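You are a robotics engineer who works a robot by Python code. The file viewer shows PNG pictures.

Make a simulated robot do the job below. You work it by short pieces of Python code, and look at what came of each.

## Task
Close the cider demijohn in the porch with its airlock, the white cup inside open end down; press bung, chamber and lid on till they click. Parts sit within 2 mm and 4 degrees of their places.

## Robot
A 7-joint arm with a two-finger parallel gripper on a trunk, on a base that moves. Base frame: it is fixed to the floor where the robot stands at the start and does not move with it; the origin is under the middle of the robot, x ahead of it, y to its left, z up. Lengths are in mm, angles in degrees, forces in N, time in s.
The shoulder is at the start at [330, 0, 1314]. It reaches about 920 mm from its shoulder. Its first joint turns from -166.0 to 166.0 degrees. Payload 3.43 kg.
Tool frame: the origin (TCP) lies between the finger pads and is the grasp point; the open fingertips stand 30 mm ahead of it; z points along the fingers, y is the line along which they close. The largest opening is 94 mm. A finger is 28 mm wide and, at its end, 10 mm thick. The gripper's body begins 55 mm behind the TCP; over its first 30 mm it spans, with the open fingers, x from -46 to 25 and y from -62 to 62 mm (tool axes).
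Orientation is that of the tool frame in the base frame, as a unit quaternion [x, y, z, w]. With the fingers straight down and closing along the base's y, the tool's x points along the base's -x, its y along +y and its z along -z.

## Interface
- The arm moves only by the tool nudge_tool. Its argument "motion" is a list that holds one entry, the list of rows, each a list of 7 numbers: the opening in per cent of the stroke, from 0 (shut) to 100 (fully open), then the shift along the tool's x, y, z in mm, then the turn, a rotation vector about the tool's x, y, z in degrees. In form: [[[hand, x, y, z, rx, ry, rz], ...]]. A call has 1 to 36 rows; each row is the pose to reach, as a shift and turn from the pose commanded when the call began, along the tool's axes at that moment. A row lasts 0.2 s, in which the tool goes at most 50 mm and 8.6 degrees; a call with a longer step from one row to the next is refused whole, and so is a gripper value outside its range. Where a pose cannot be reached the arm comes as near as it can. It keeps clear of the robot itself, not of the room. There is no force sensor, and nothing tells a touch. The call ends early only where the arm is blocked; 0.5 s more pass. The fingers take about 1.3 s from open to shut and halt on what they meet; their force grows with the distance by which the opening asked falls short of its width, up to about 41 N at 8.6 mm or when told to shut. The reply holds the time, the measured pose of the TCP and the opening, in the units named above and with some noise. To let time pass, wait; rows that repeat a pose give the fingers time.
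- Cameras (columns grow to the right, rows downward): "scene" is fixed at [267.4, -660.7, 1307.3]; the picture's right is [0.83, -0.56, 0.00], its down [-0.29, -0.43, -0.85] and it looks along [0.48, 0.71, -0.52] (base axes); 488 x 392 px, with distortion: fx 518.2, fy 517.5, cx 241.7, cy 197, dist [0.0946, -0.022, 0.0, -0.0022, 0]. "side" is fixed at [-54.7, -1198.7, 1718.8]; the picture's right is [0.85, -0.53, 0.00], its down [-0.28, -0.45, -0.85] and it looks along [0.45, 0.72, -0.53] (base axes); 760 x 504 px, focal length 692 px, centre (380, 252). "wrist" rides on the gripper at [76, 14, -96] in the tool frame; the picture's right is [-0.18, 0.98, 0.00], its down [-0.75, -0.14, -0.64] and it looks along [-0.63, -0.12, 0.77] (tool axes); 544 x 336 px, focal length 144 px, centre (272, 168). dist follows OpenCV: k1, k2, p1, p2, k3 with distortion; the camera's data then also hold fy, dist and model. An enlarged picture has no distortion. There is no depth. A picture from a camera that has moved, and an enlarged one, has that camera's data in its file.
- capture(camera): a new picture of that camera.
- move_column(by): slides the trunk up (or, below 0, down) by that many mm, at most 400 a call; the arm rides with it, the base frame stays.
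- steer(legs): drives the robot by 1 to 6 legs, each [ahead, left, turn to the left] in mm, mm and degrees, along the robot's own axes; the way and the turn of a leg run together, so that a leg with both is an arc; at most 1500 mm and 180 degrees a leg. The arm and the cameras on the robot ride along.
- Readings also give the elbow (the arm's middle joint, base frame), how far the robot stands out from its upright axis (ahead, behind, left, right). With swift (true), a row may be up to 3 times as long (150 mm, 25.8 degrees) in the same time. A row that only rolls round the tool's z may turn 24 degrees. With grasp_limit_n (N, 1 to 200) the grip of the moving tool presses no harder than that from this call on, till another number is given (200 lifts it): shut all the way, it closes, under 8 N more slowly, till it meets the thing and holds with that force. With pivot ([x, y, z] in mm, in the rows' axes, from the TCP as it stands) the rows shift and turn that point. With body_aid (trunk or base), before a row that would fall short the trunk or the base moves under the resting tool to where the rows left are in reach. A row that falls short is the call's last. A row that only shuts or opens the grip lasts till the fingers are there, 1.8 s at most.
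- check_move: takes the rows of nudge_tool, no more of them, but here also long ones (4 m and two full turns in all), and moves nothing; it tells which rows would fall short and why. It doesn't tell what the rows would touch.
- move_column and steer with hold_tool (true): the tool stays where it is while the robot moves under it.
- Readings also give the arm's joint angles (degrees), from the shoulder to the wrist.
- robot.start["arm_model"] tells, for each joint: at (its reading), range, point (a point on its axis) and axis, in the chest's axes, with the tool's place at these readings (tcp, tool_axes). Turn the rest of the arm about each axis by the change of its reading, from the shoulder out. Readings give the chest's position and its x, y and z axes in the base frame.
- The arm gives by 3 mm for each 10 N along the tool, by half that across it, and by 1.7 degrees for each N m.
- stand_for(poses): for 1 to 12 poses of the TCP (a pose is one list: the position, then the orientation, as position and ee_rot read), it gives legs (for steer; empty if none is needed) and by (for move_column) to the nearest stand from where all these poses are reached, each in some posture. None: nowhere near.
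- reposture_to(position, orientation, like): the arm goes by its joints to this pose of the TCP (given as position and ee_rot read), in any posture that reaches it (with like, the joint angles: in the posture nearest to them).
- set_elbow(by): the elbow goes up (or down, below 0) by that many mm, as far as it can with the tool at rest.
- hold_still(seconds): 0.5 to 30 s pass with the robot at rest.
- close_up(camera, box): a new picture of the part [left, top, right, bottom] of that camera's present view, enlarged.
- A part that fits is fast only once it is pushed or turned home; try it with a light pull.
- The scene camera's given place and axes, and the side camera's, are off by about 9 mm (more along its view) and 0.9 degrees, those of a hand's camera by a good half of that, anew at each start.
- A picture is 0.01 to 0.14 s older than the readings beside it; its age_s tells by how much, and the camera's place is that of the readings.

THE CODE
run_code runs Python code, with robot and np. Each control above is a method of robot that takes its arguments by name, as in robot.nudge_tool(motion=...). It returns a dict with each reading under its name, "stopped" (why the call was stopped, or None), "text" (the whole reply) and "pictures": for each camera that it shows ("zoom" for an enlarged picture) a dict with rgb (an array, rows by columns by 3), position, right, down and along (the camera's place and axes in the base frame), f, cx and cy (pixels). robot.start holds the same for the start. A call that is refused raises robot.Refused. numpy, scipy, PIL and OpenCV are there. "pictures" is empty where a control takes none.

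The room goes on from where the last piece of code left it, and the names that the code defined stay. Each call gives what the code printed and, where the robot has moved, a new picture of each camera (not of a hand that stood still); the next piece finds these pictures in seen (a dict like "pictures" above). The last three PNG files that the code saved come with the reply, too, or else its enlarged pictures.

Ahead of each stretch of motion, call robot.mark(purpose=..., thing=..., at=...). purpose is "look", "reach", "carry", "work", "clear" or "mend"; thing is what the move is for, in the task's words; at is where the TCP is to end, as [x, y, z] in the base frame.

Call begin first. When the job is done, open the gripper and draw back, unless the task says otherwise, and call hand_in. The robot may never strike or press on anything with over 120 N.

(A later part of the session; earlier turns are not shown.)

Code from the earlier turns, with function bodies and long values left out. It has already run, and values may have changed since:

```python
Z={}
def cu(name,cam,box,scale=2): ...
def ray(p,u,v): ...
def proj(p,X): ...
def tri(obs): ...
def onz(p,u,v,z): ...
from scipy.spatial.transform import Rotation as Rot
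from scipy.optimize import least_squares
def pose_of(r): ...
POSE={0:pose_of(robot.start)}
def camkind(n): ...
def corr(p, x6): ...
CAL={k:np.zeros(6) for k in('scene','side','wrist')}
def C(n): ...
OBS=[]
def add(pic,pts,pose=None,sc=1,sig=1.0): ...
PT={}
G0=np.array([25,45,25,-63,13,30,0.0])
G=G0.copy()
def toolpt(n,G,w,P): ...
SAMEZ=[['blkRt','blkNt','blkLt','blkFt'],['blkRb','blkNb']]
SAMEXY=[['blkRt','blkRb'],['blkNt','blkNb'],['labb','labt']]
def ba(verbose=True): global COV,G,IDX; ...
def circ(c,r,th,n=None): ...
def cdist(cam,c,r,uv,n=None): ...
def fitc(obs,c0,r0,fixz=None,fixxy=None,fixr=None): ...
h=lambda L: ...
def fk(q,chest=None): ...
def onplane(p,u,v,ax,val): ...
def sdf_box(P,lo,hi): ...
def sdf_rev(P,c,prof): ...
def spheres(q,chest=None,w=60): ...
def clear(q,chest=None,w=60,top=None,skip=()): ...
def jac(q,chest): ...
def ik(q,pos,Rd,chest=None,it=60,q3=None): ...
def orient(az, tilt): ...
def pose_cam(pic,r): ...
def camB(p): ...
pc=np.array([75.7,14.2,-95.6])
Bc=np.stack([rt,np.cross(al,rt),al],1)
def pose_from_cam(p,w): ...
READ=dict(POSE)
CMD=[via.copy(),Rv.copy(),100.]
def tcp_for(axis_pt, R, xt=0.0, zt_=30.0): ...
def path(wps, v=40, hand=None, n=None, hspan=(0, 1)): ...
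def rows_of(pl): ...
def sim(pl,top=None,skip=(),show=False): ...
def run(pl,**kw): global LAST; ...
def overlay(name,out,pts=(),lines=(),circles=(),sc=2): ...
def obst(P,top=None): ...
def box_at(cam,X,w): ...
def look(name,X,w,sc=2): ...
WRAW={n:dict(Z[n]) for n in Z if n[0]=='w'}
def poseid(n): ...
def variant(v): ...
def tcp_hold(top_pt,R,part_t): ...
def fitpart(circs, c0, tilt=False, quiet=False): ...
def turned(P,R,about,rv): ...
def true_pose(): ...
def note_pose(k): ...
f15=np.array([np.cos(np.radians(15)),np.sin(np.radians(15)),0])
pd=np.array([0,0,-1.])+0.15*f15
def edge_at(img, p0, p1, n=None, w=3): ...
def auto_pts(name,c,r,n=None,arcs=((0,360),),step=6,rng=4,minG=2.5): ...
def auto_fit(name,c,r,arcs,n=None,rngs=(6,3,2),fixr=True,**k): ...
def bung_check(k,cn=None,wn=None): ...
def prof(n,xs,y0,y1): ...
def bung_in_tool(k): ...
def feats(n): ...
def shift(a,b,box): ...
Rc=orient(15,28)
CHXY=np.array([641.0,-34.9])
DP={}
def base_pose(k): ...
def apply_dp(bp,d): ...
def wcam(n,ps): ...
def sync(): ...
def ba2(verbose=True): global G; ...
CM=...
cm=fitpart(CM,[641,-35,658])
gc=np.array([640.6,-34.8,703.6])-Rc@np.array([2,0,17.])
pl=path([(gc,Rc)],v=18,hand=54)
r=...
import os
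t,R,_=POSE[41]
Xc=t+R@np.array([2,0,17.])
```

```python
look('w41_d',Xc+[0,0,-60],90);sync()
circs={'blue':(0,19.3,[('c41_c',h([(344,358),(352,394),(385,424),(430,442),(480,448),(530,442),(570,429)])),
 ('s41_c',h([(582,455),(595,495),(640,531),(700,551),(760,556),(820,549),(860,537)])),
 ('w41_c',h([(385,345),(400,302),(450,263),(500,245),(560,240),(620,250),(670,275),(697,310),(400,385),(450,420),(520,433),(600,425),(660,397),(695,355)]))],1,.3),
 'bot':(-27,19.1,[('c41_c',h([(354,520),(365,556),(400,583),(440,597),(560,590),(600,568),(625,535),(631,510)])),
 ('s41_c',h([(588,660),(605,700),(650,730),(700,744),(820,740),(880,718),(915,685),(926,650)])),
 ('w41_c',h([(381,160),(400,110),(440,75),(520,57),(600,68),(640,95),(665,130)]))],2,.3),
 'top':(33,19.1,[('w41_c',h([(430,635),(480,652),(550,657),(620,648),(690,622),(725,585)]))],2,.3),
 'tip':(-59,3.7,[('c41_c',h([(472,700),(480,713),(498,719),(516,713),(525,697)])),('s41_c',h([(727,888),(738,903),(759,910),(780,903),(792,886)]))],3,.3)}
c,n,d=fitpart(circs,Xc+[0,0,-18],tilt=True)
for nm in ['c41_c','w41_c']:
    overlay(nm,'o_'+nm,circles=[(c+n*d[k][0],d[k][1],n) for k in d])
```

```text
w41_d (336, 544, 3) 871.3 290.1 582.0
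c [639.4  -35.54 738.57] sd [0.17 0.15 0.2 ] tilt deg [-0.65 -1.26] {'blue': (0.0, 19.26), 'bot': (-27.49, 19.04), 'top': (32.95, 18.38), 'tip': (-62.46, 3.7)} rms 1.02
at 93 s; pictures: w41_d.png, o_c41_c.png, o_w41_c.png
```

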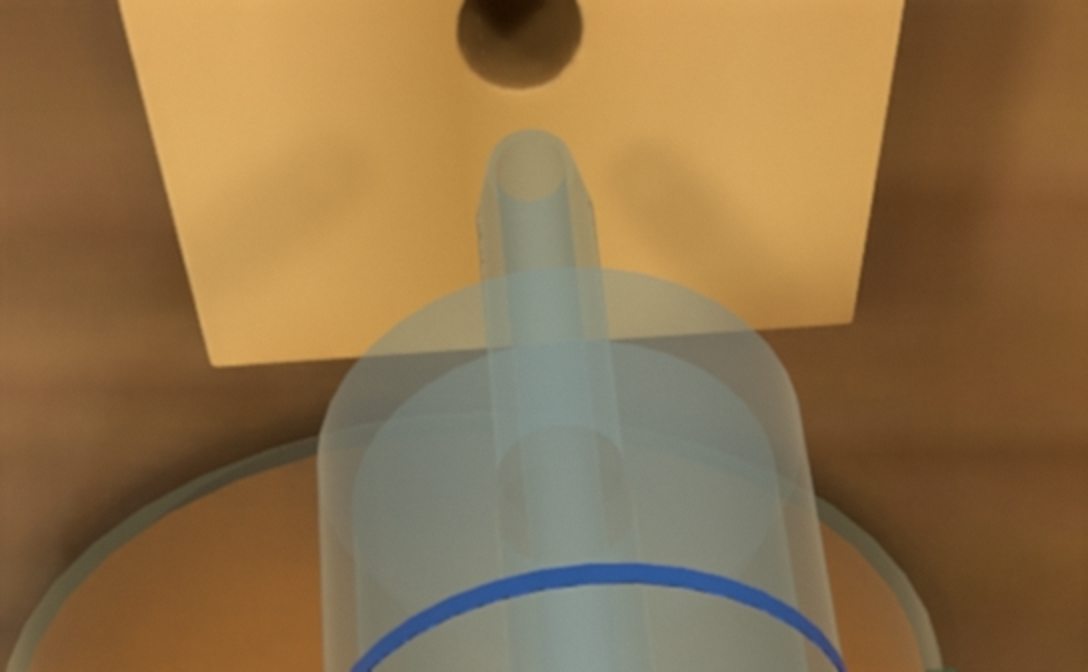

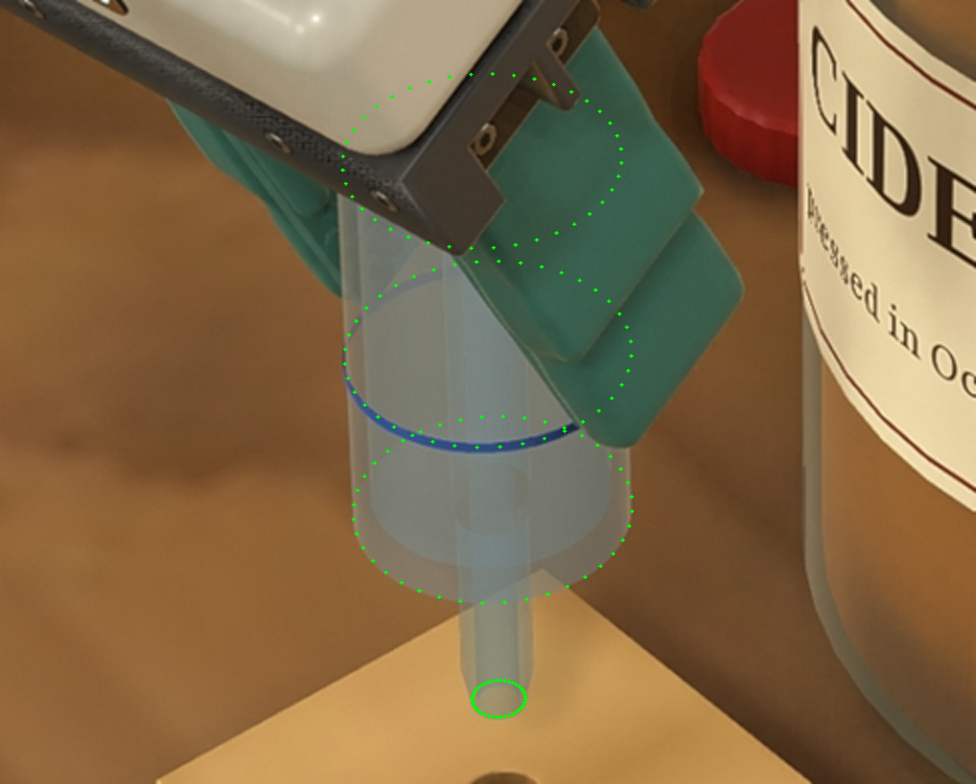

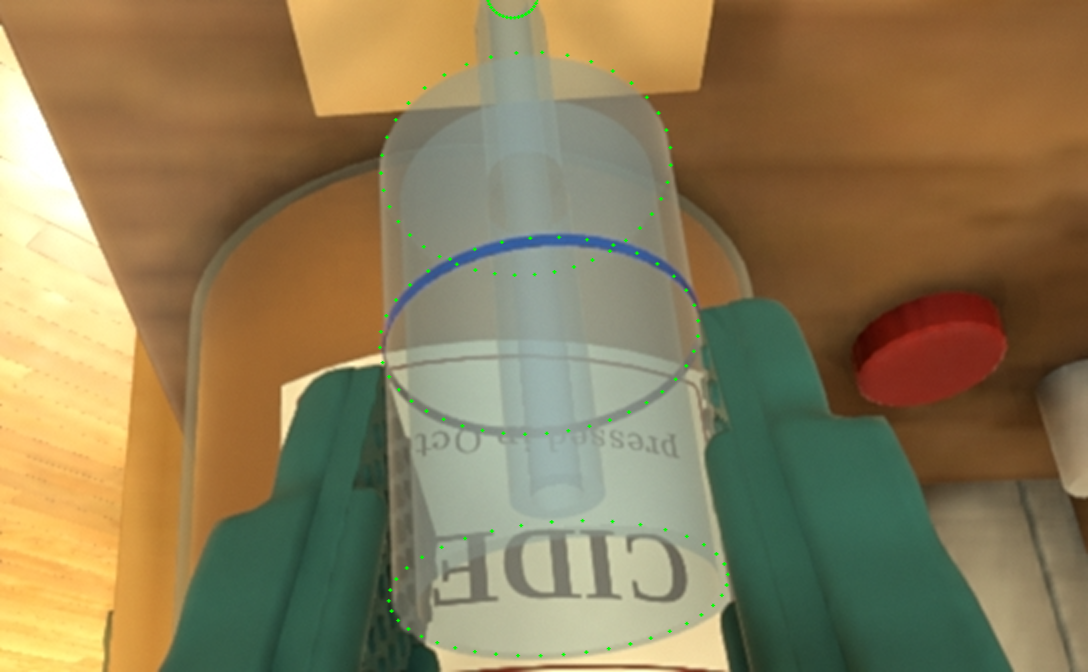

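```python
def chamfit(k,c0,n0=np.array([0,0,1.]),spec=None,it=2,quiet=False):
    c=np.array(c0,float);n=n0.copy();d={'blue':(0,19.25),'bot':(-27.3,19.05),'top':(32.8,19.05),'tip':(-62.3,3.7)}
    for rg in (5,3,2)[:it+1]:
        circs={}
        for nm in d:
            L=[]
            for pic,arcs in spec.get(nm,[]):
                uv=auto_pts(pic,c+n*d[nm][0],d[nm][1],n,arcs,rng=rg,minG=.8,step=6 if nm!='tip' else 12)
                if len(uv): L.append((pic,uv))
            circs[nm]=(d[nm][0],d[nm][1],L,1,.2)
        c,n,d=fitpart(circs,c,tilt=True,quiet=quiet)
    return c,n,d
spec={'blue':[],'bot':[('c41_c',[(-90,-20),(25,85)]),('s41_c',[(-90,-20),(25,85)]),('w41_d',[(-80,-20),(20,80)]),('w41_c',[(-80,-20),(20,80)])],
      'top':[('w41_c',[(-60,60)])],'tip':[('c41_c',[(-70,70)]),('s41_c',[(-70,70)]),('w41_d',[(-70,70)])]}
# the blue line by colour
def blue_pts(name):
    im=Z[name]['rgb'].astype(float);b=np.clip(im[...,2]-im[...,0]-55,0,None)
    out=[]
    for x in range(0,im.shape[1],4):
        col=b[:,x]
        if col.max()>15:
            y=np.argmax(col);s=slice(max(0,y-5),y+6);yy=np.arange(len(col))[s];out.append((x+.5,(yy*col[s]).sum()/col[s].sum()+.5))
    return np.array(out)
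for nm in ['c41_c','s41_c','w41_c','w41_d']: print(nm,len(blue_pts(nm)))
c0=c.copy();n0=n.copy();d0={'blue':(0,19.25),'bot':(-27.3,19.05),'top':(32.8,19.05),'tip':(-62.3,3.7)}
for rg in (5,3,2):
    circs={'blue':(0,19.25,[(nm,blue_pts(nm)) for nm in ['c41_c','s41_c','w41_c']],1,.2)}
    for nm in ['bot','top','tip']:
        L=[(pic,auto_pts(pic,c0+n0*d0[nm][0],d0[nm][1] if nm!='top' else 18.5,n0,arcs,rng=rg,minG=.8,step=6 if nm!='tip' else 12)) for pic,arcs in spec[nm]]
        circs[nm]=(d0[nm][0],d0[nm][1],[l for l in L if len(l[1])],2,.3)
    c0,n0,d0=fitpart(circs,c0,tilt=True)
t,R,_=POSE[41]
print('tool: blue',R.T@(c0-t),'axis',R.T@n0,'tip',R.T@(c0+n0*d0['tip'][0]-t), 'vertical in tool',R.T@[0,0,1], Rc.T@[0,0,1])
print('tip world',c0+n0*d0['tip'][0])
overlay('w41_d','o1',circles=[(c0+n0*d0[k][0],d0[k][1],n0) for k in d0])
overlay('s41_c','o2',circles=[(c0+n0*d0[k][0],d0[k][1],n0) for k in d0])
```

```text
c41_c 21
s41_c 20
w41_c 31
w41_d 54
c [639.47 -35.6  738.61] sd [0.12 0.08 0.27] tilt deg [-0.47 -0.9 ] {'blue': (-0.0, 19.4), 'bot': (-27.2, 19.03), 'top': (33.27, 19.35), 'tip': (-62.48, 3.44)} rms 1.24
c [639.58 -35.47 738.36] sd [0.12 0.08 0.24] tilt deg [-0.32 -0.67] {'blue': (-0.0, 19.32), 'bot': (-27.01, 19.02), 'top': (34.12, 19.41), 'tip': (-62.27, 3.31)} rms 1.12
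c [639.54 -35.57 738.56] sd [0.12 0.08 0.28] tilt deg [-0.38 -0.94] {'blue': (0.0, 19.43), 'bot': (-27.17, 19.03), 'top': (34.32, 19.12), 'tip': (-62.6, 3.37)} rms 1.03
tool: blue [10.81 -0.3  32.22] axis [-0.46 -0.02 -0.89] tip [39.61  0.8  87.79] vertical in tool [-0.47 -0.   -0.88] [-0.47  0.   -0.88]
tip world [639.96 -34.54 675.97]
at 93 s; pictures: o1.png, o2.png
```

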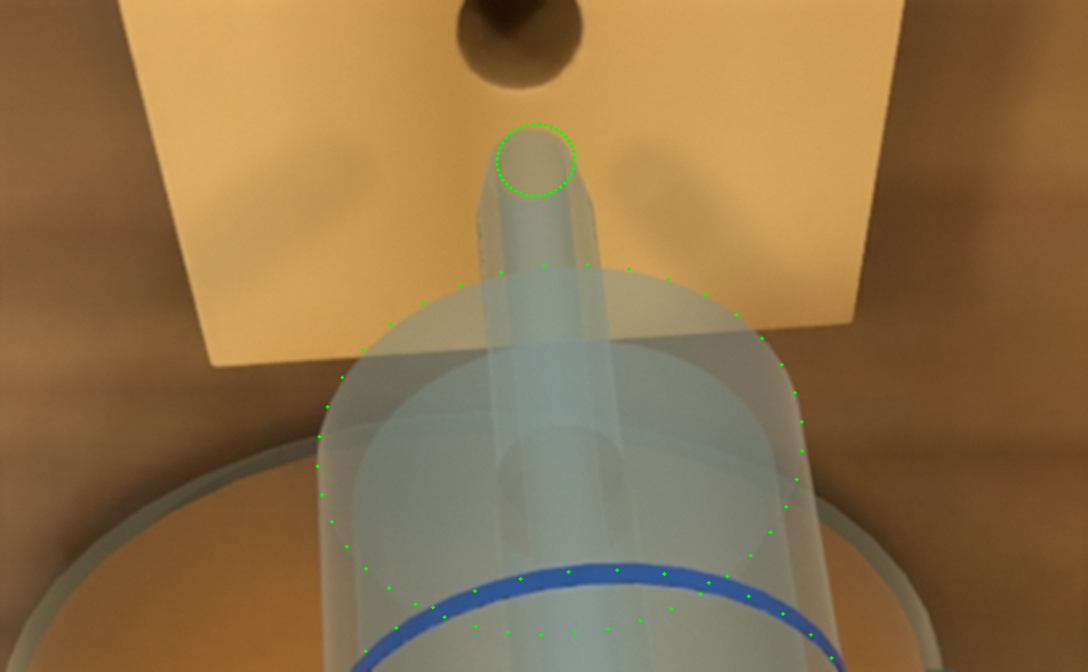

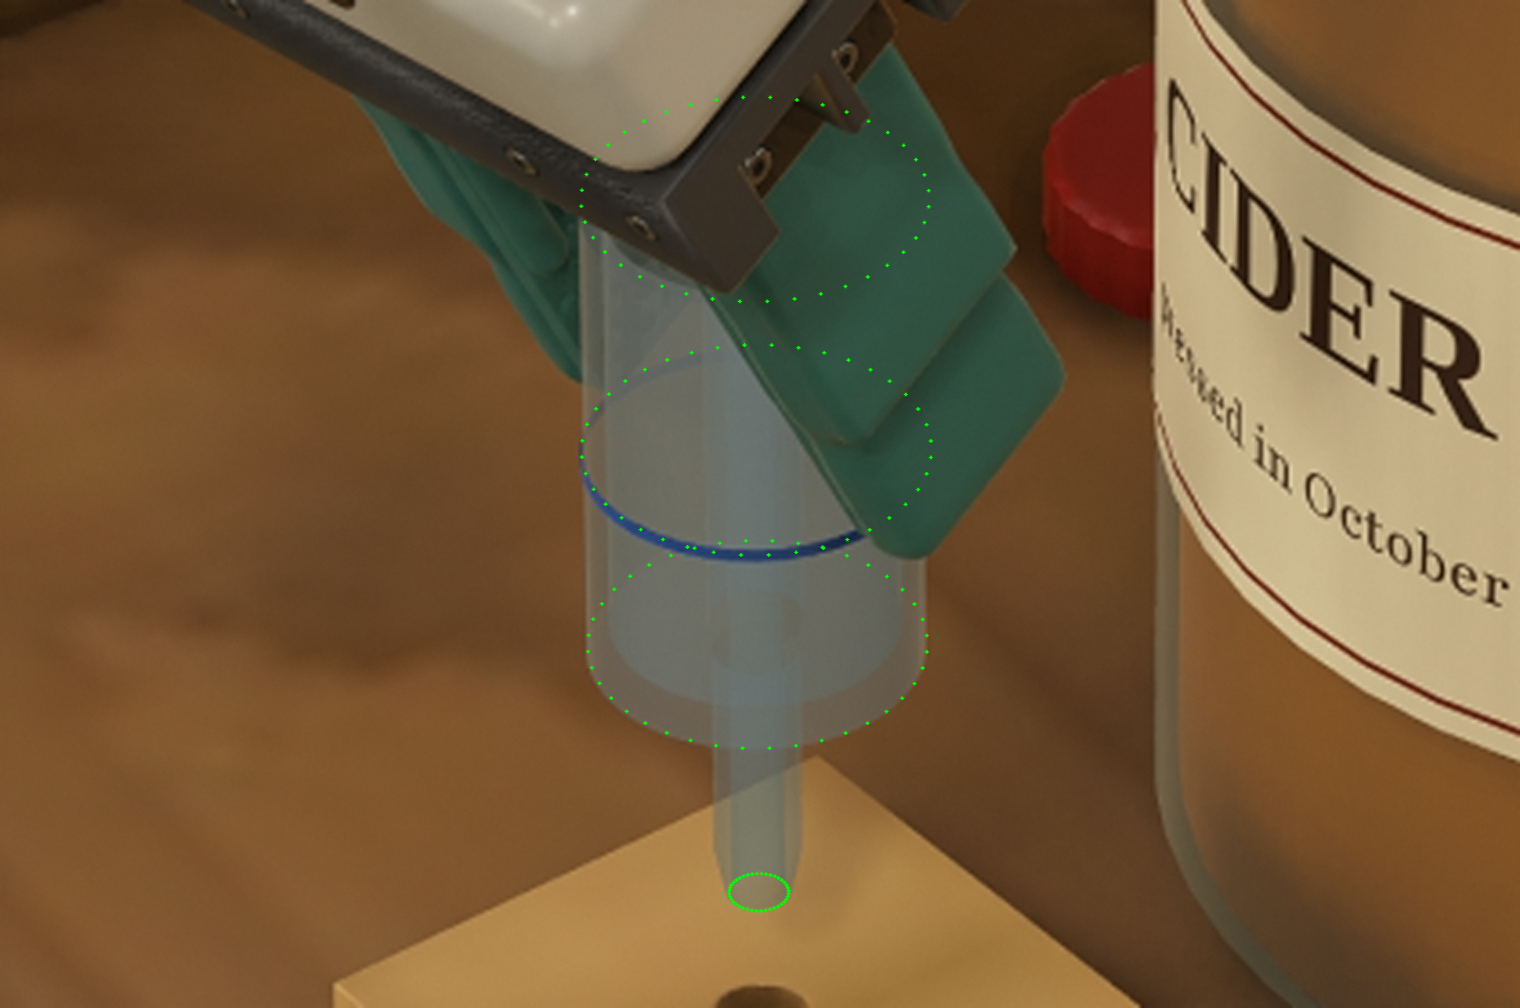

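```python
TIP_T=Rc.T@(c0+n0*d0['tip'][0]-CMD[0]); off=Rc@TIP_T;print(off)
B0=np.array([792.2,-28.0,931.])
tips=[[641,-34.5,790],[668,-33,900],[735,-30.5,966],[783,-28.4,962],[792.2,-28,941]]
pl=path([(np.array(p)-off,Rc) for p in tips],v=36)
sim(pl,skip=('cham',),show=True)
for p,R,_ in pl:
    tp=p+off; print(tp.round(0), round(float(np.hypot(*(tp[:2]-B0[:2])))))
```

```text
[  5.36   1.87 -95.58]
0 [635. -36. 781.] [ 42. -24. -25. 109.   7. -64. -38.] 0.0
1 [635. -36. 808.] [ 42. -25. -26. 114.   6. -68. -37.] 0.0
2 [635. -36. 845.] [ 42. -25. -26. 120.   5. -74. -35.] 0.0
3 [636. -36. 881.] [ 41. -25. -27. 126.   4. -80. -34.] 0.0
4 [639. -36. 917.] [ 41. -24. -29. 131.   3. -86. -31.] 0.0
5 [647. -36. 954.] [ 41. -21. -32. 136.   2. -93. -28.] 0.0
6 [659. -35. 988.] [ 41. -16. -34. 139.   2. -99. -24.] 0.0
7 [ 676.  -34. 1020.] [  40.  -10.  -37.  140.    3. -106.  -18.] 0.0
8 [ 704.  -33. 1051.] [  40.   -2.  -40.  140.    6. -111.  -11.] 0.0
9 [ 735.  -32. 1062.] [  39.    4.  -41.  136.    9. -111.   -6.] 0.0
10 [ 774.  -30. 1059.] [  38.   10.  -42.  130.   11. -109.   -3.] 0.0
11 [ 785.  -30. 1045.] [  37.   10.  -42.  127.   11. -106.   -3.] 0.0
12 [ 787.  -30. 1037.] [  38.    9.  -42.  125.   11. -104.   -4.] 0.0
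13 rows; end q [  38.    9.  -42.  125.   11. -104.   -4.] {'panel': (169, 'wrist', 11), 'wall': (107, 'body', 12), 'demi': (56, 'fing', 0), 'table': (150, 'fing', 0)}
every row is in reach
[640. -35. 685.] 152
[640. -35. 713.] 152
[640. -35. 749.] 152
[641. -35. 785.] 151
[644. -34. 822.] 148
[653. -34. 859.] 140
[665. -33. 892.] 128
[682. -32. 924.] 111
[709. -31. 955.] 83
[740. -30. 966.] 52
[779. -29. 963.] 13
[790. -28. 950.] 2
[792. -28. 941.] 0
at 93 s; pictures: scene, wrist, side
```

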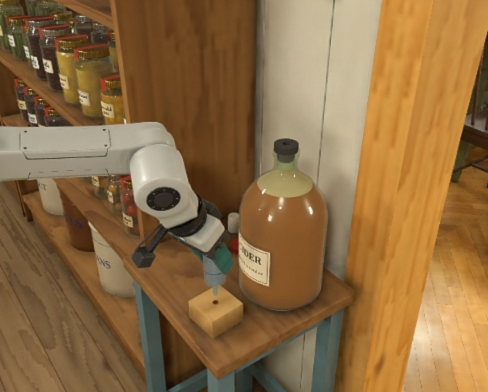

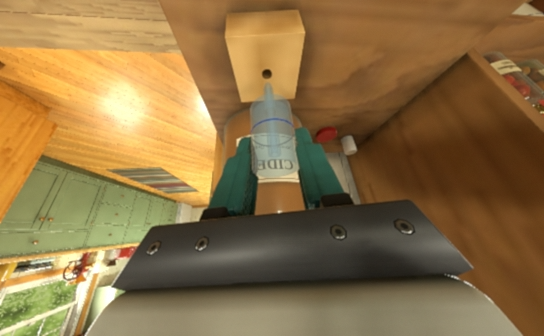

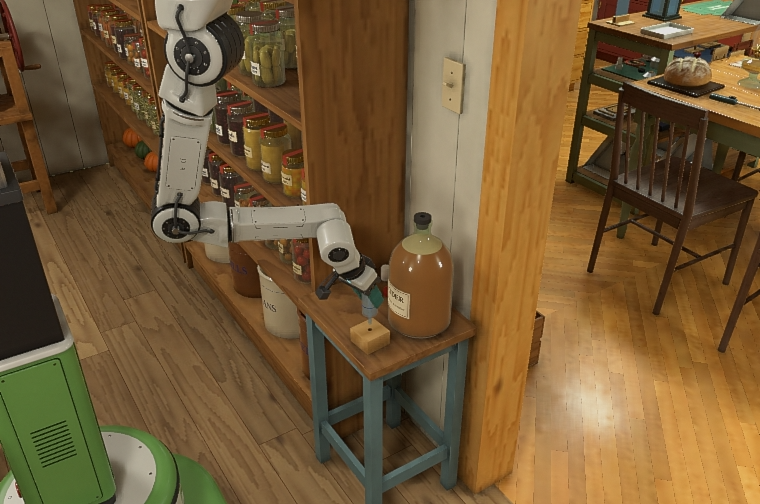

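```python
tips=[[644,-34.5,790],[676,-33,895],[738,-30.5,956],[782,-28.4,957],[792.2,-28,941]]
pl=path([(np.array(p)-off,Rc) for p in tips],v=30)
robot.mark(purpose='carry',thing='chamber',at=pl[-1][0].round(1).tolist())
run(pl);note_pose(42)
look('c42_b',B0+[0,0,15],70);look('w42_b',B0+[0,0,10],90);look('s42_b',B0+[0,0,15],70);sync()
```

```text
stopped None | pos [ 787.6  -30.6 1036.9] err [ 0.8 -0.7  0.3] rot err [ 0.12 -0.    0.19] w 36.6 q [35.7, 9.1, -40.2, 125.4, 10.8, -104.1, -4.3] chest [330.4, 0.7, 1389.0]
["joints allow a turn about the tool's z of: [180.0, -280.0]"]
true [ 785.98  -28.88 1037.44] true-cmd [-0.86  0.99  0.86] rot [ 0.13 -0.14  0.11]
c42_b (392, 488, 3) 3619.9 -72.0 628.4
w42_b (336, 544, 3) 864.9 302.0 666.0
s42_b (504, 760, 3) 7424.5 -81.1 697.0
at 96 s; pictures: scene, wrist, side, c42_b.png, w42_b.png, s42_b.png
```

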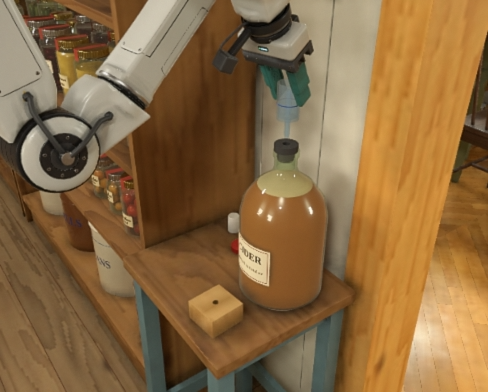

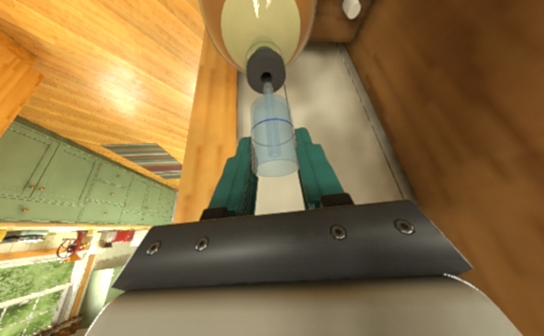

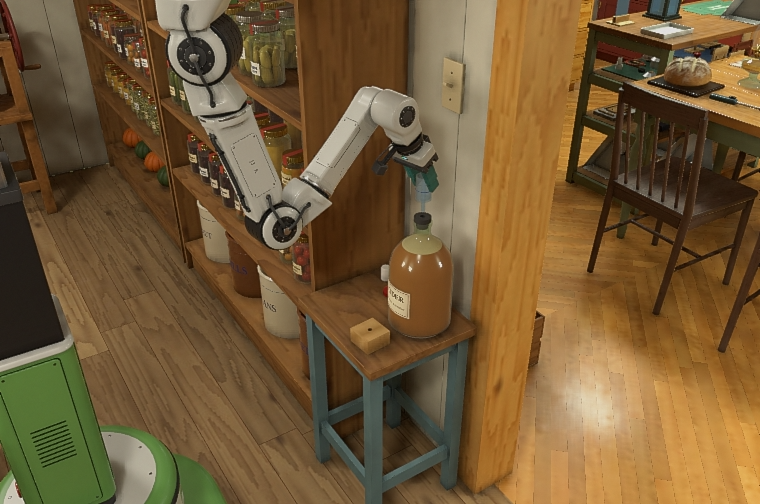

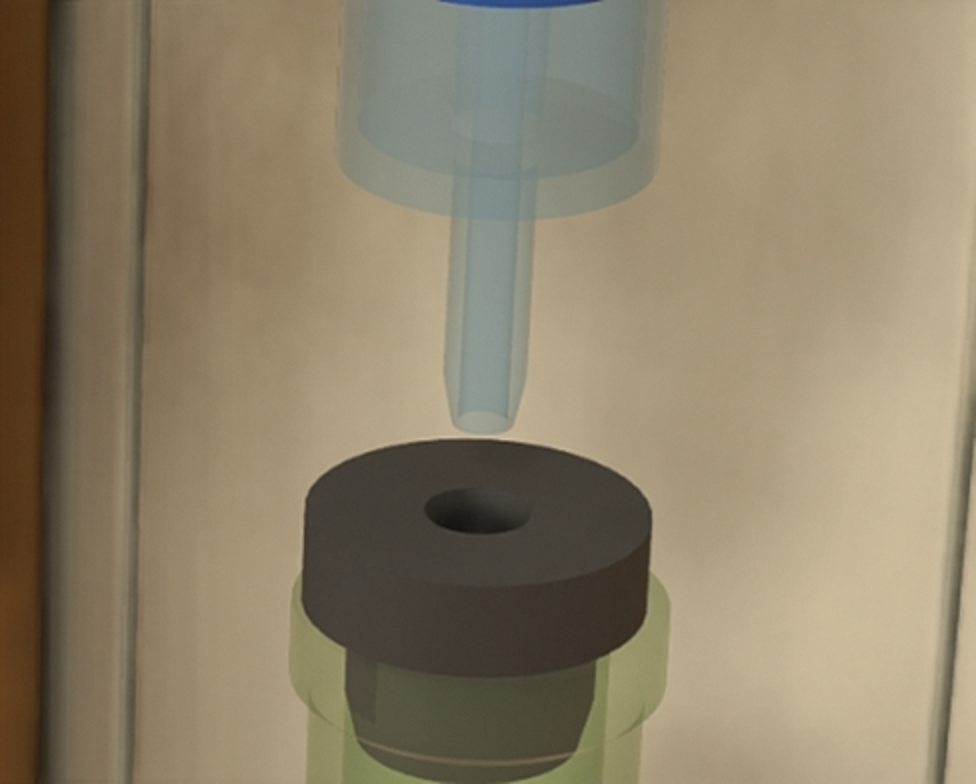

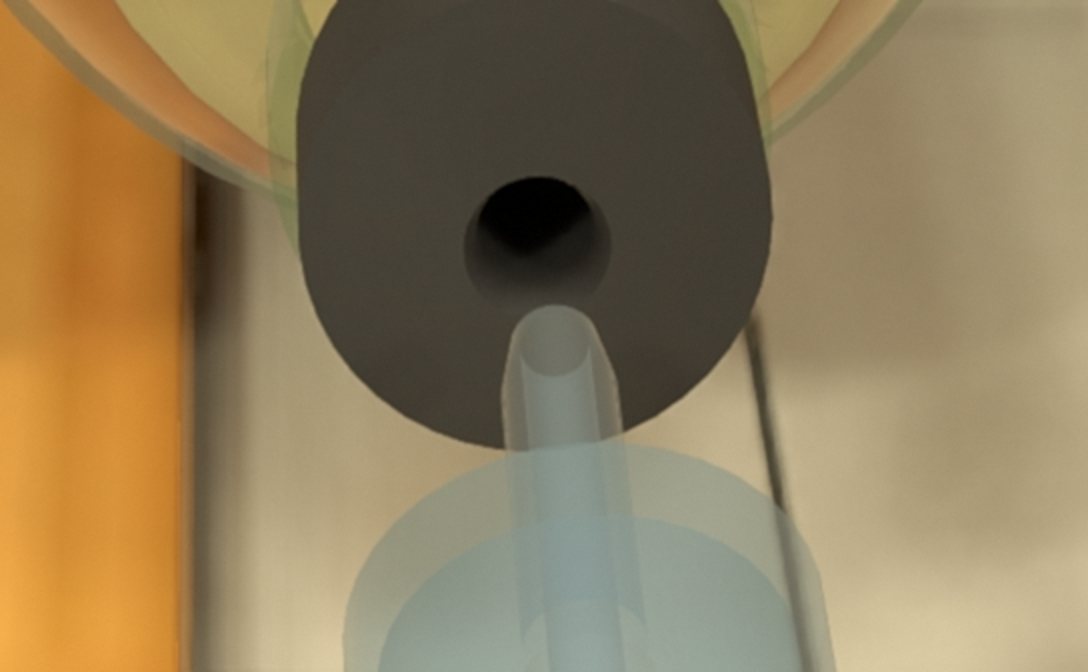

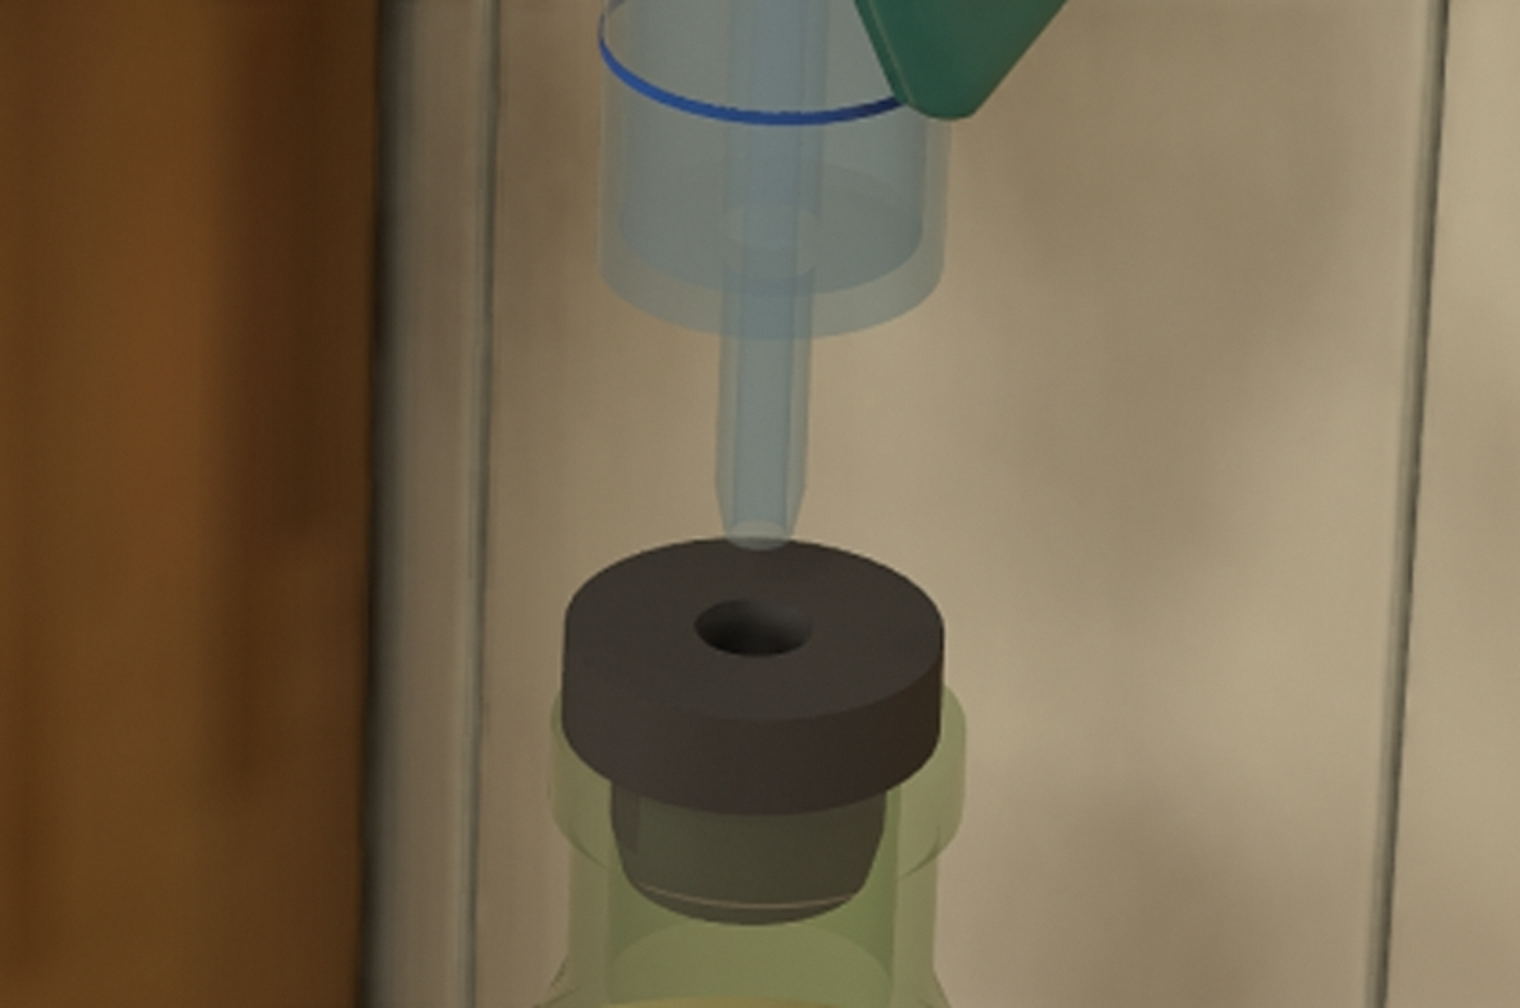

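```python
tip=tri([(C('c42_b'),483/2,422/2),(C('w42_b'),555/2,341/2),(C('s42_b'),759/2,535/2)])
hole=tri([(C('c42_b'),478/2,510/2),(C('w42_b'),537.5/2,243/2),(C('s42_b'),754/2,627/2)])
bot=tri([(C('c42_b'),497.5/2,157/2),(C('s42_b'),771.5/2,268/2),(C('w42_b'),585/2,640/2)])
print(tip,hole,tip[0]-hole[0],bot)
# lateral only
for nm,a,b in [('c42_b',(483,422),(478,510)),('w42_b',(555,341),(537.5,243)),('s42_b',(759,535),(754,627))]:
    cam=C(nm);A=onz(cam,a[0]/2,a[1]/2,942.5);B=onz(cam,b[0]/2,b[1]/2,931);v=B[:2]-cam['position'][:2];v/=np.linalg.norm(v);l=np.array([-v[1],v[0]])
    print(nm,l.round(2),'lat',((A-B)[:2]@l).round(2),'along',((A-B)[:2]@v).round(2))
print(pd,f15)
```

```text
(array([792.4, -27.7, 942.2]), [0.1, 0.0, 0.1]) (array([791.6, -28.5, 931.1]), [0.1, 0.2, 0.1]) [ 0.8  0.8 11.1] (array([792.5, -27.9, 975.8]), [0.5, 0.6, 0.1])
c42_b [-0.77  0.64] lat -0.08 along 0.27
w42_b [-0.17  0.99] lat 0.6 along 0.77
s42_b [-0.81  0.58] lat -0.17 along 0.09
[ 0.14  0.04 -1.  ] [0.97 0.26 0.  ]
at 96 s; pictures: none, as the robot has not moved
```

```python
def fit_joint(pics_arcs,c,r,fixr=True,rngs=(5,3,2),minG=1.5):
    c=np.array(c,float)
    for rg in rngs:
        L=[(C(p),auto_pts(p,c,r,None,a,rng=rg,minG=minG)) for p,a in pics_arcs];L=[l for l in L if len(l[1])]
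        f=lambda x:np.concatenate([cdist(cm,x[:3],x[3],uv) for cm,uv in L]+[[(x[3]-r)*(1e2 if fixr else 1e-2),(x[2]-c[2])*.05]])
        s=least_squares(f,np.r_[c,r],loss='cauchy',f_scale=.5,jac='3-point');c=s.x[:3];r=s.x[3]
    return c.round(2),round(r,2),[len(l[1]) for l in L],round(float(np.median(np.abs(s.fun))),2)
print('flange top',fit_joint([('c42_b',[(95,165),(195,265)]),('s42_b',[(95,165),(195,265)]),('w42_b',[(100,150),(210,260)])],[791.8,-28.3,931],21,False))
print('hole',fit_joint([('c42_b',[(-100,100)]),('s42_b',[(-100,100)]),('w42_b',[(-100,100)])],[791.8,-28.3,931],6.55,False))
look('w42_c',B0+[0,0,-25],90);sync()
```

```text
flange top (array([791.92, -28.37, 930.8 ]), np.float64(21.14), [24, 24, 18], 0.2)
hole (array([792.04, -28.12, 930.64]), np.float64(6.35), [34, 34, 24], 0.19)
w42_c (336, 544, 3) 864.9 320.0 798.0
at 96 s; pictures: w42_c.png
```

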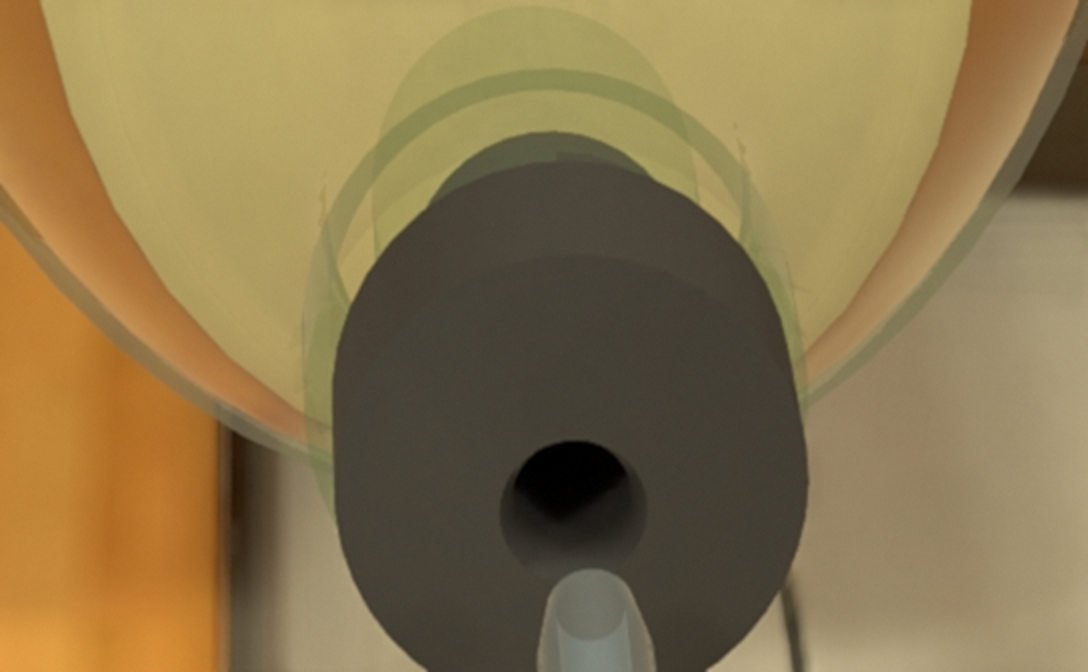

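```python
P0=CMD[0].copy()
Pseat=P0+[-0.4,-0.8,-46.0]
pl=path([(P0+[-0.4,-0.8,-8],Rc),(P0+[-0.4,-0.8,-25],Rc),(Pseat,Rc)],v=7)
robot.mark(purpose='carry',thing='chamber',at=Pseat.round(1).tolist())
run(pl);note_pose(43)
look('c43_b',B0+[0,0,0],70);look('w43_b',B0+[0,0,0],110);look('s43_b',B0+[0,0,0],70);sync()
```

```text
stopped None | pos [786.1 -31.8 991.2] err [-0.3 -1.1  0.6] rot err [ 0.03 -0.15  0.17] w 36.6 q [36.4, 4.9, -39.5, 120.8, 8.5, -96.7, -8.3] chest [330.3, 0.8, 1389.1]
["joints allow a turn about the tool's z of: [180.0, -160.0]"]
true [785.35 -29.9  989.9 ] true-cmd [-1.09  0.77 -0.68] rot [ 0.1  -0.13  0.16]
c43_b (392, 488, 3) 3566.1 -60.6 563.7
w43_b (336, 544, 3) 712.3 276.9 439.8
s43_b (504, 760, 3) 7517.1 -86.9 642.9
at 98 s; pictures: scene, wrist, side, c43_b.png, w43_b.png, s43_b.png
```

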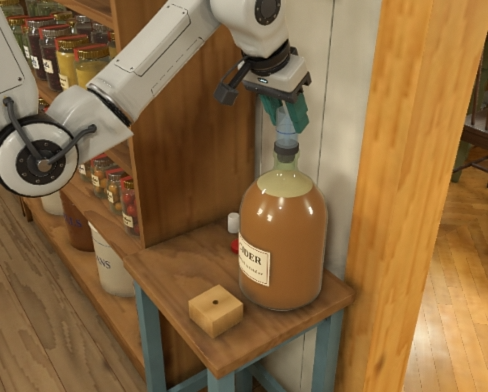

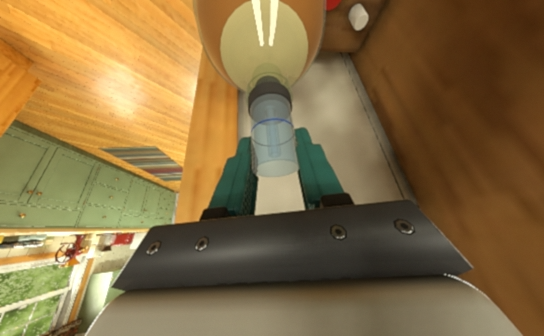

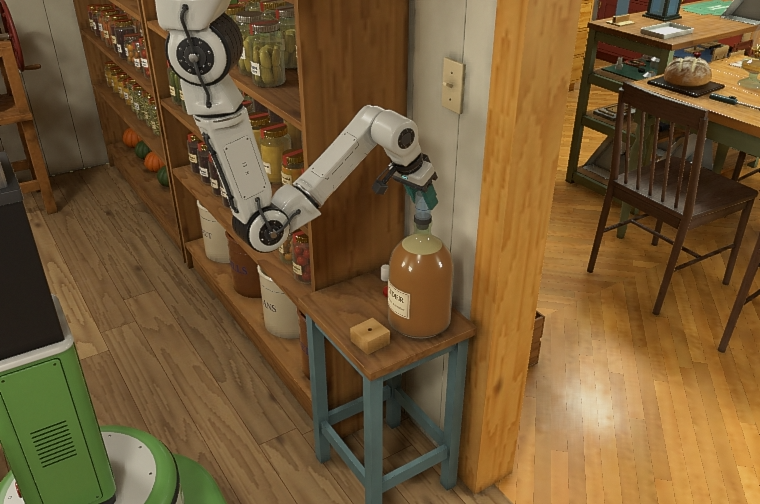

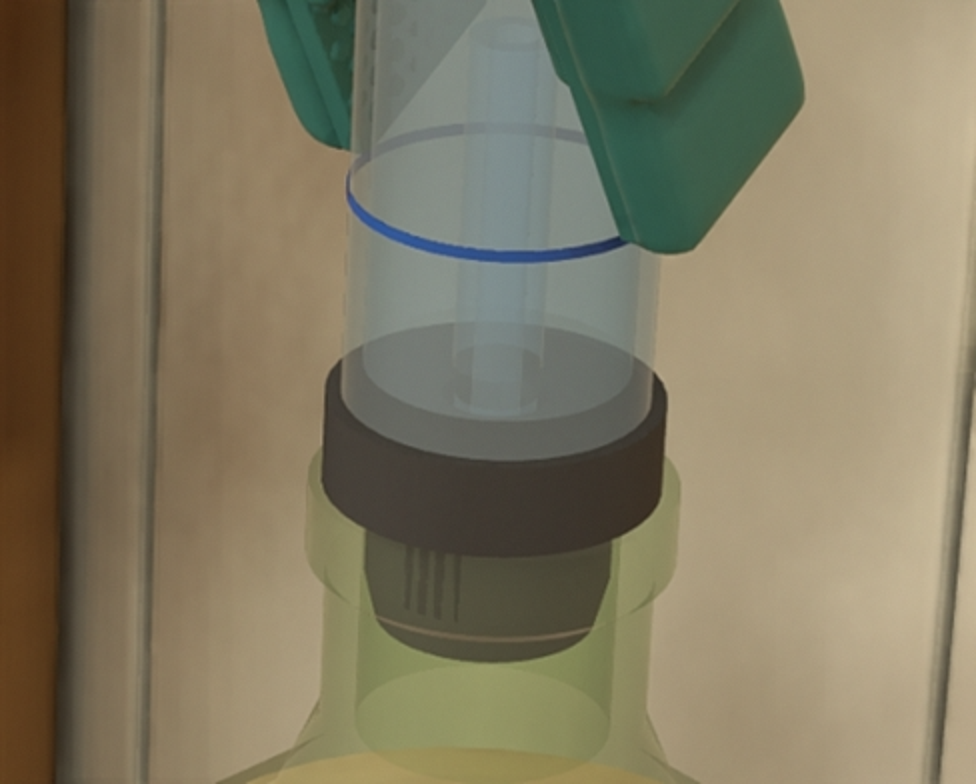

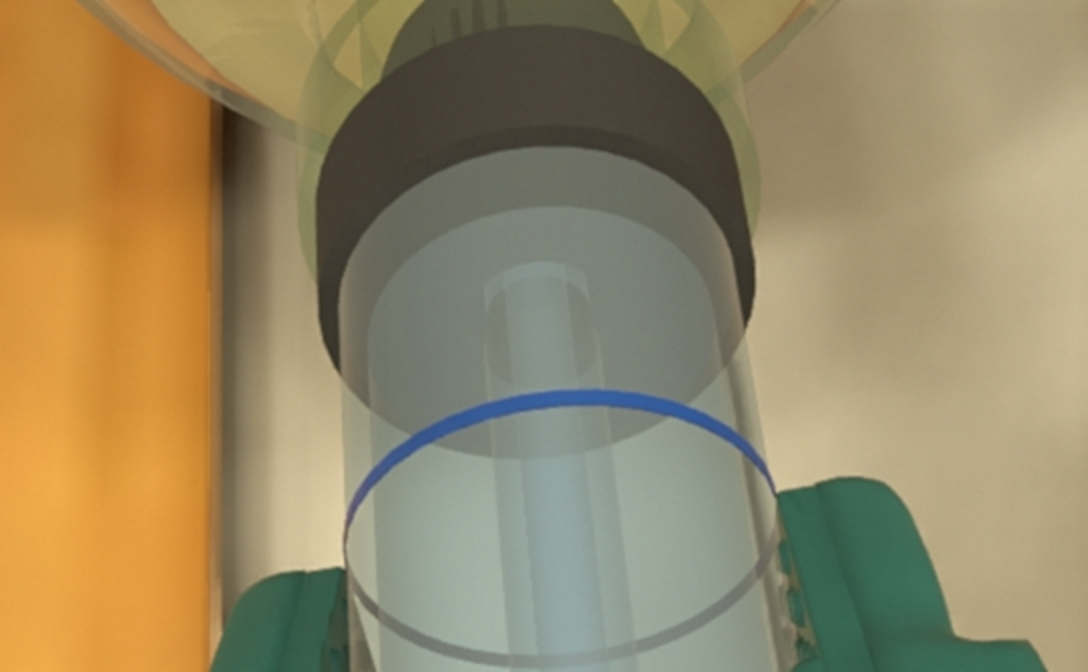

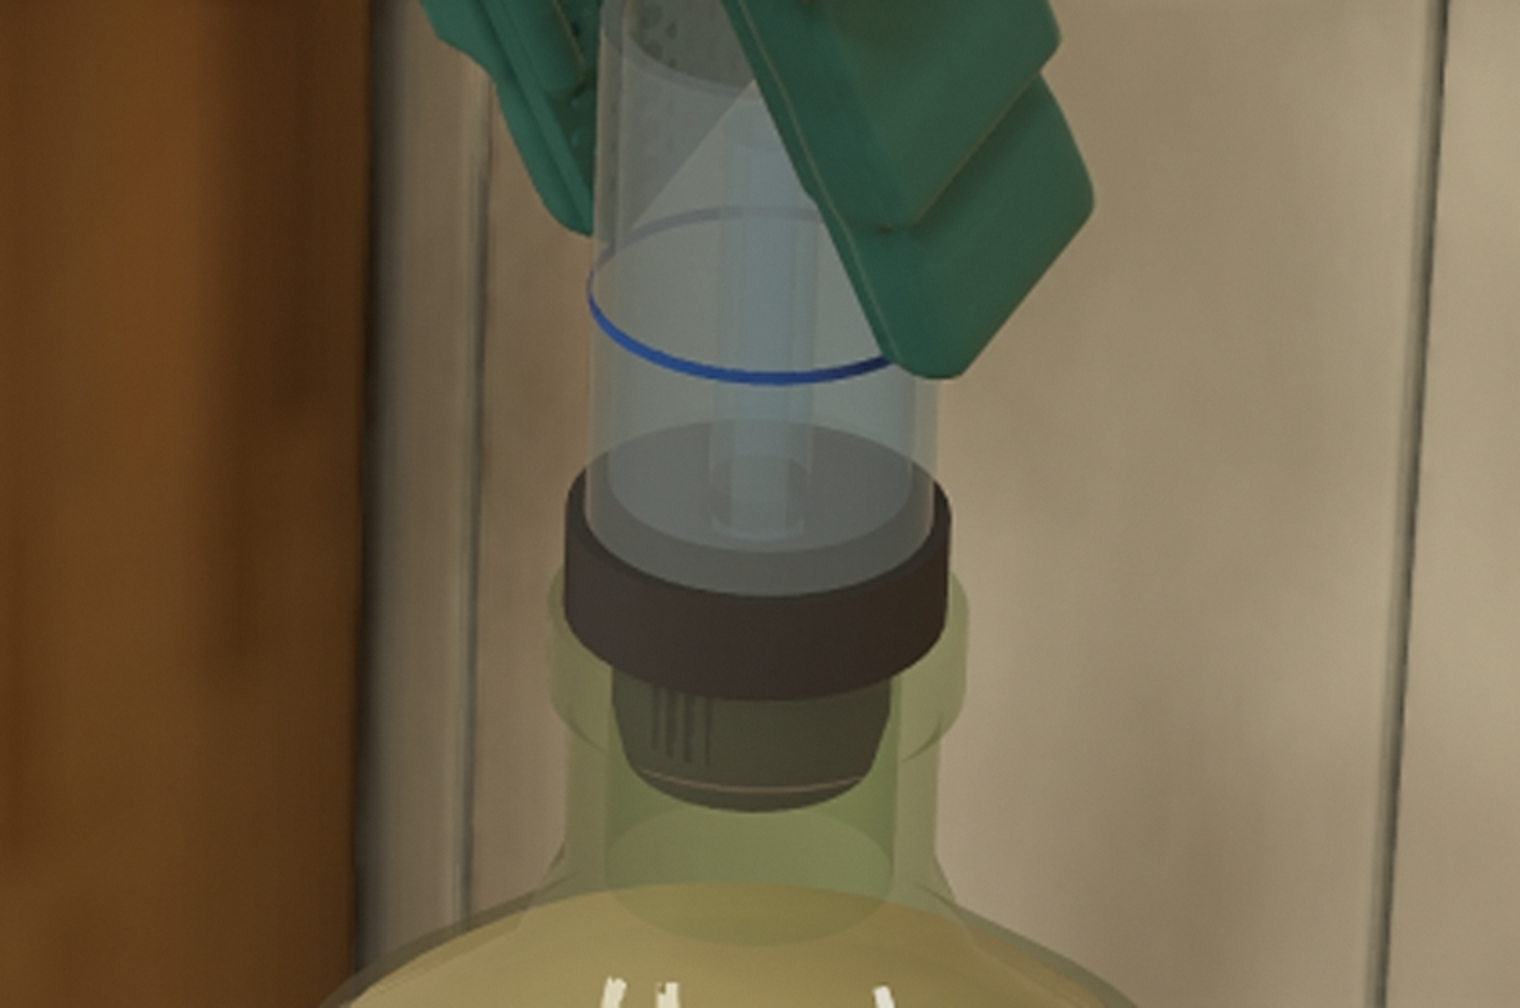

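```python
def stack(k,sfx='b',wsfx=None):
    c_,s_,w_=f'c{k}_{sfx}',f's{k}_{sfx}',f'w{k}_{wsfx or sfx}'
    b=[(C(n),blue_pts(n)) for n in (c_,s_,w_)]
    f=lambda x:np.concatenate([cdist(cm,x,19.35,uv) for cm,uv in b])
    s=least_squares(f,[792,-28.6,958.],loss='cauchy',f_scale=.5,jac='3-point');print('blue',s.x.round(2),round(float(np.median(np.abs(s.fun))),2));bl=s.x
    print('cham bottom',fit_joint([(c_,[(-85,85)]),(s_,[(-85,85)]),(w_,[(-85,85)])],bl-[0,0,27.2],19.05,True,rngs=(3,2)))
    print('flange bottom',fit_joint([(c_,[(-80,80)]),(s_,[(-80,80)]),(w_,[(-80,80)])],[792.2,-28.6,919],21.1,True,rngs=(4,3,2)))
    return bl
stack(43)
```

```text
blue [790.57 -30.69 958.87] 0.89
cham bottom (array([790.52, -30.84, 932.27]), np.float64(19.05), [29, 29, 6], 0.38)
flange bottom (array([791.96, -28.95, 919.03]), np.float64(21.1), [27, 27, 7], 0.21)
at 98 s; pictures: none, as the robot has not moved
```

```python
def fit_pts(L,c,r,refine=True):
    c=np.array(c,float);L=[(p,h(uv)) for p,uv in L]
    def go(L,c):
        cs=[(C(p),uv) for p,uv in L]
        f=lambda x:np.concatenate([cdist(cm,x,r,uv) for cm,uv in cs])
        s=least_squares(f,c,loss='soft_l1',f_scale=.5,jac='3-point');return s.x,np.median(np.abs(s.fun))
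    c,m=go(L,c);print(c.round(2),round(m,2));return c
cb=fit_pts([('w43_b',[(340,290),(360,237),(400,195),(460,160),(545,146),(620,156),(680,190),(720,240)]),
 ('c43_b',[(342,400),(360,428),(420,453),(495,461),(570,453),(630,432),(653,402)]),('s43_b',[(587,520),(610,560),(680,589),(760,597),(840,588),(910,560),(934,522)])],[792,-28.6,931],19.05)
fb=fit_pts([('w43_b',[(320,185),(345,118),(400,63),(470,33),(540,25),(610,33),(670,65),(720,120)]),
 ('c43_b',[(322,485),(345,520),(410,548),(490,556),(570,548),(635,524),(662,490)]),('s43_b',[(565,612),(595,658),(670,691),(755,700),(840,691),(915,660),(946,616)])],[792,-28.6,919],21.1)
bl=fit_pts([('w43_b',[(345,540),(370,485),(430,437),(500,408),(580,397),(660,406),(730,440),(770,482),(400,630),(540,661),(700,617)]),
 ('c43_b',[(348,188),(370,221),(430,247),(510,257),(580,252),(620,242)]),('s43_b',[(590,292),(620,340),(690,370),(770,378),(850,370),(885,360)])],[792,-28.6,958],19.35)
overlay('w43_b','o1',circles=[(cb,19.05),(fb,21.1),(bl,19.35),(fb+[0,0,12],21.1)])
overlay('c43_b','o2',circles=[(cb,19.05),(fb,21.1),(bl,19.35),(fb+[0,0,12],21.1)])
```

```text
[790.87 -29.64 931.23] 1.13
[790.6  -29.45 919.68] 0.88
[790.93 -29.35 957.97] 1.32
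at 98 s; pictures: o1.png, o2.png
```

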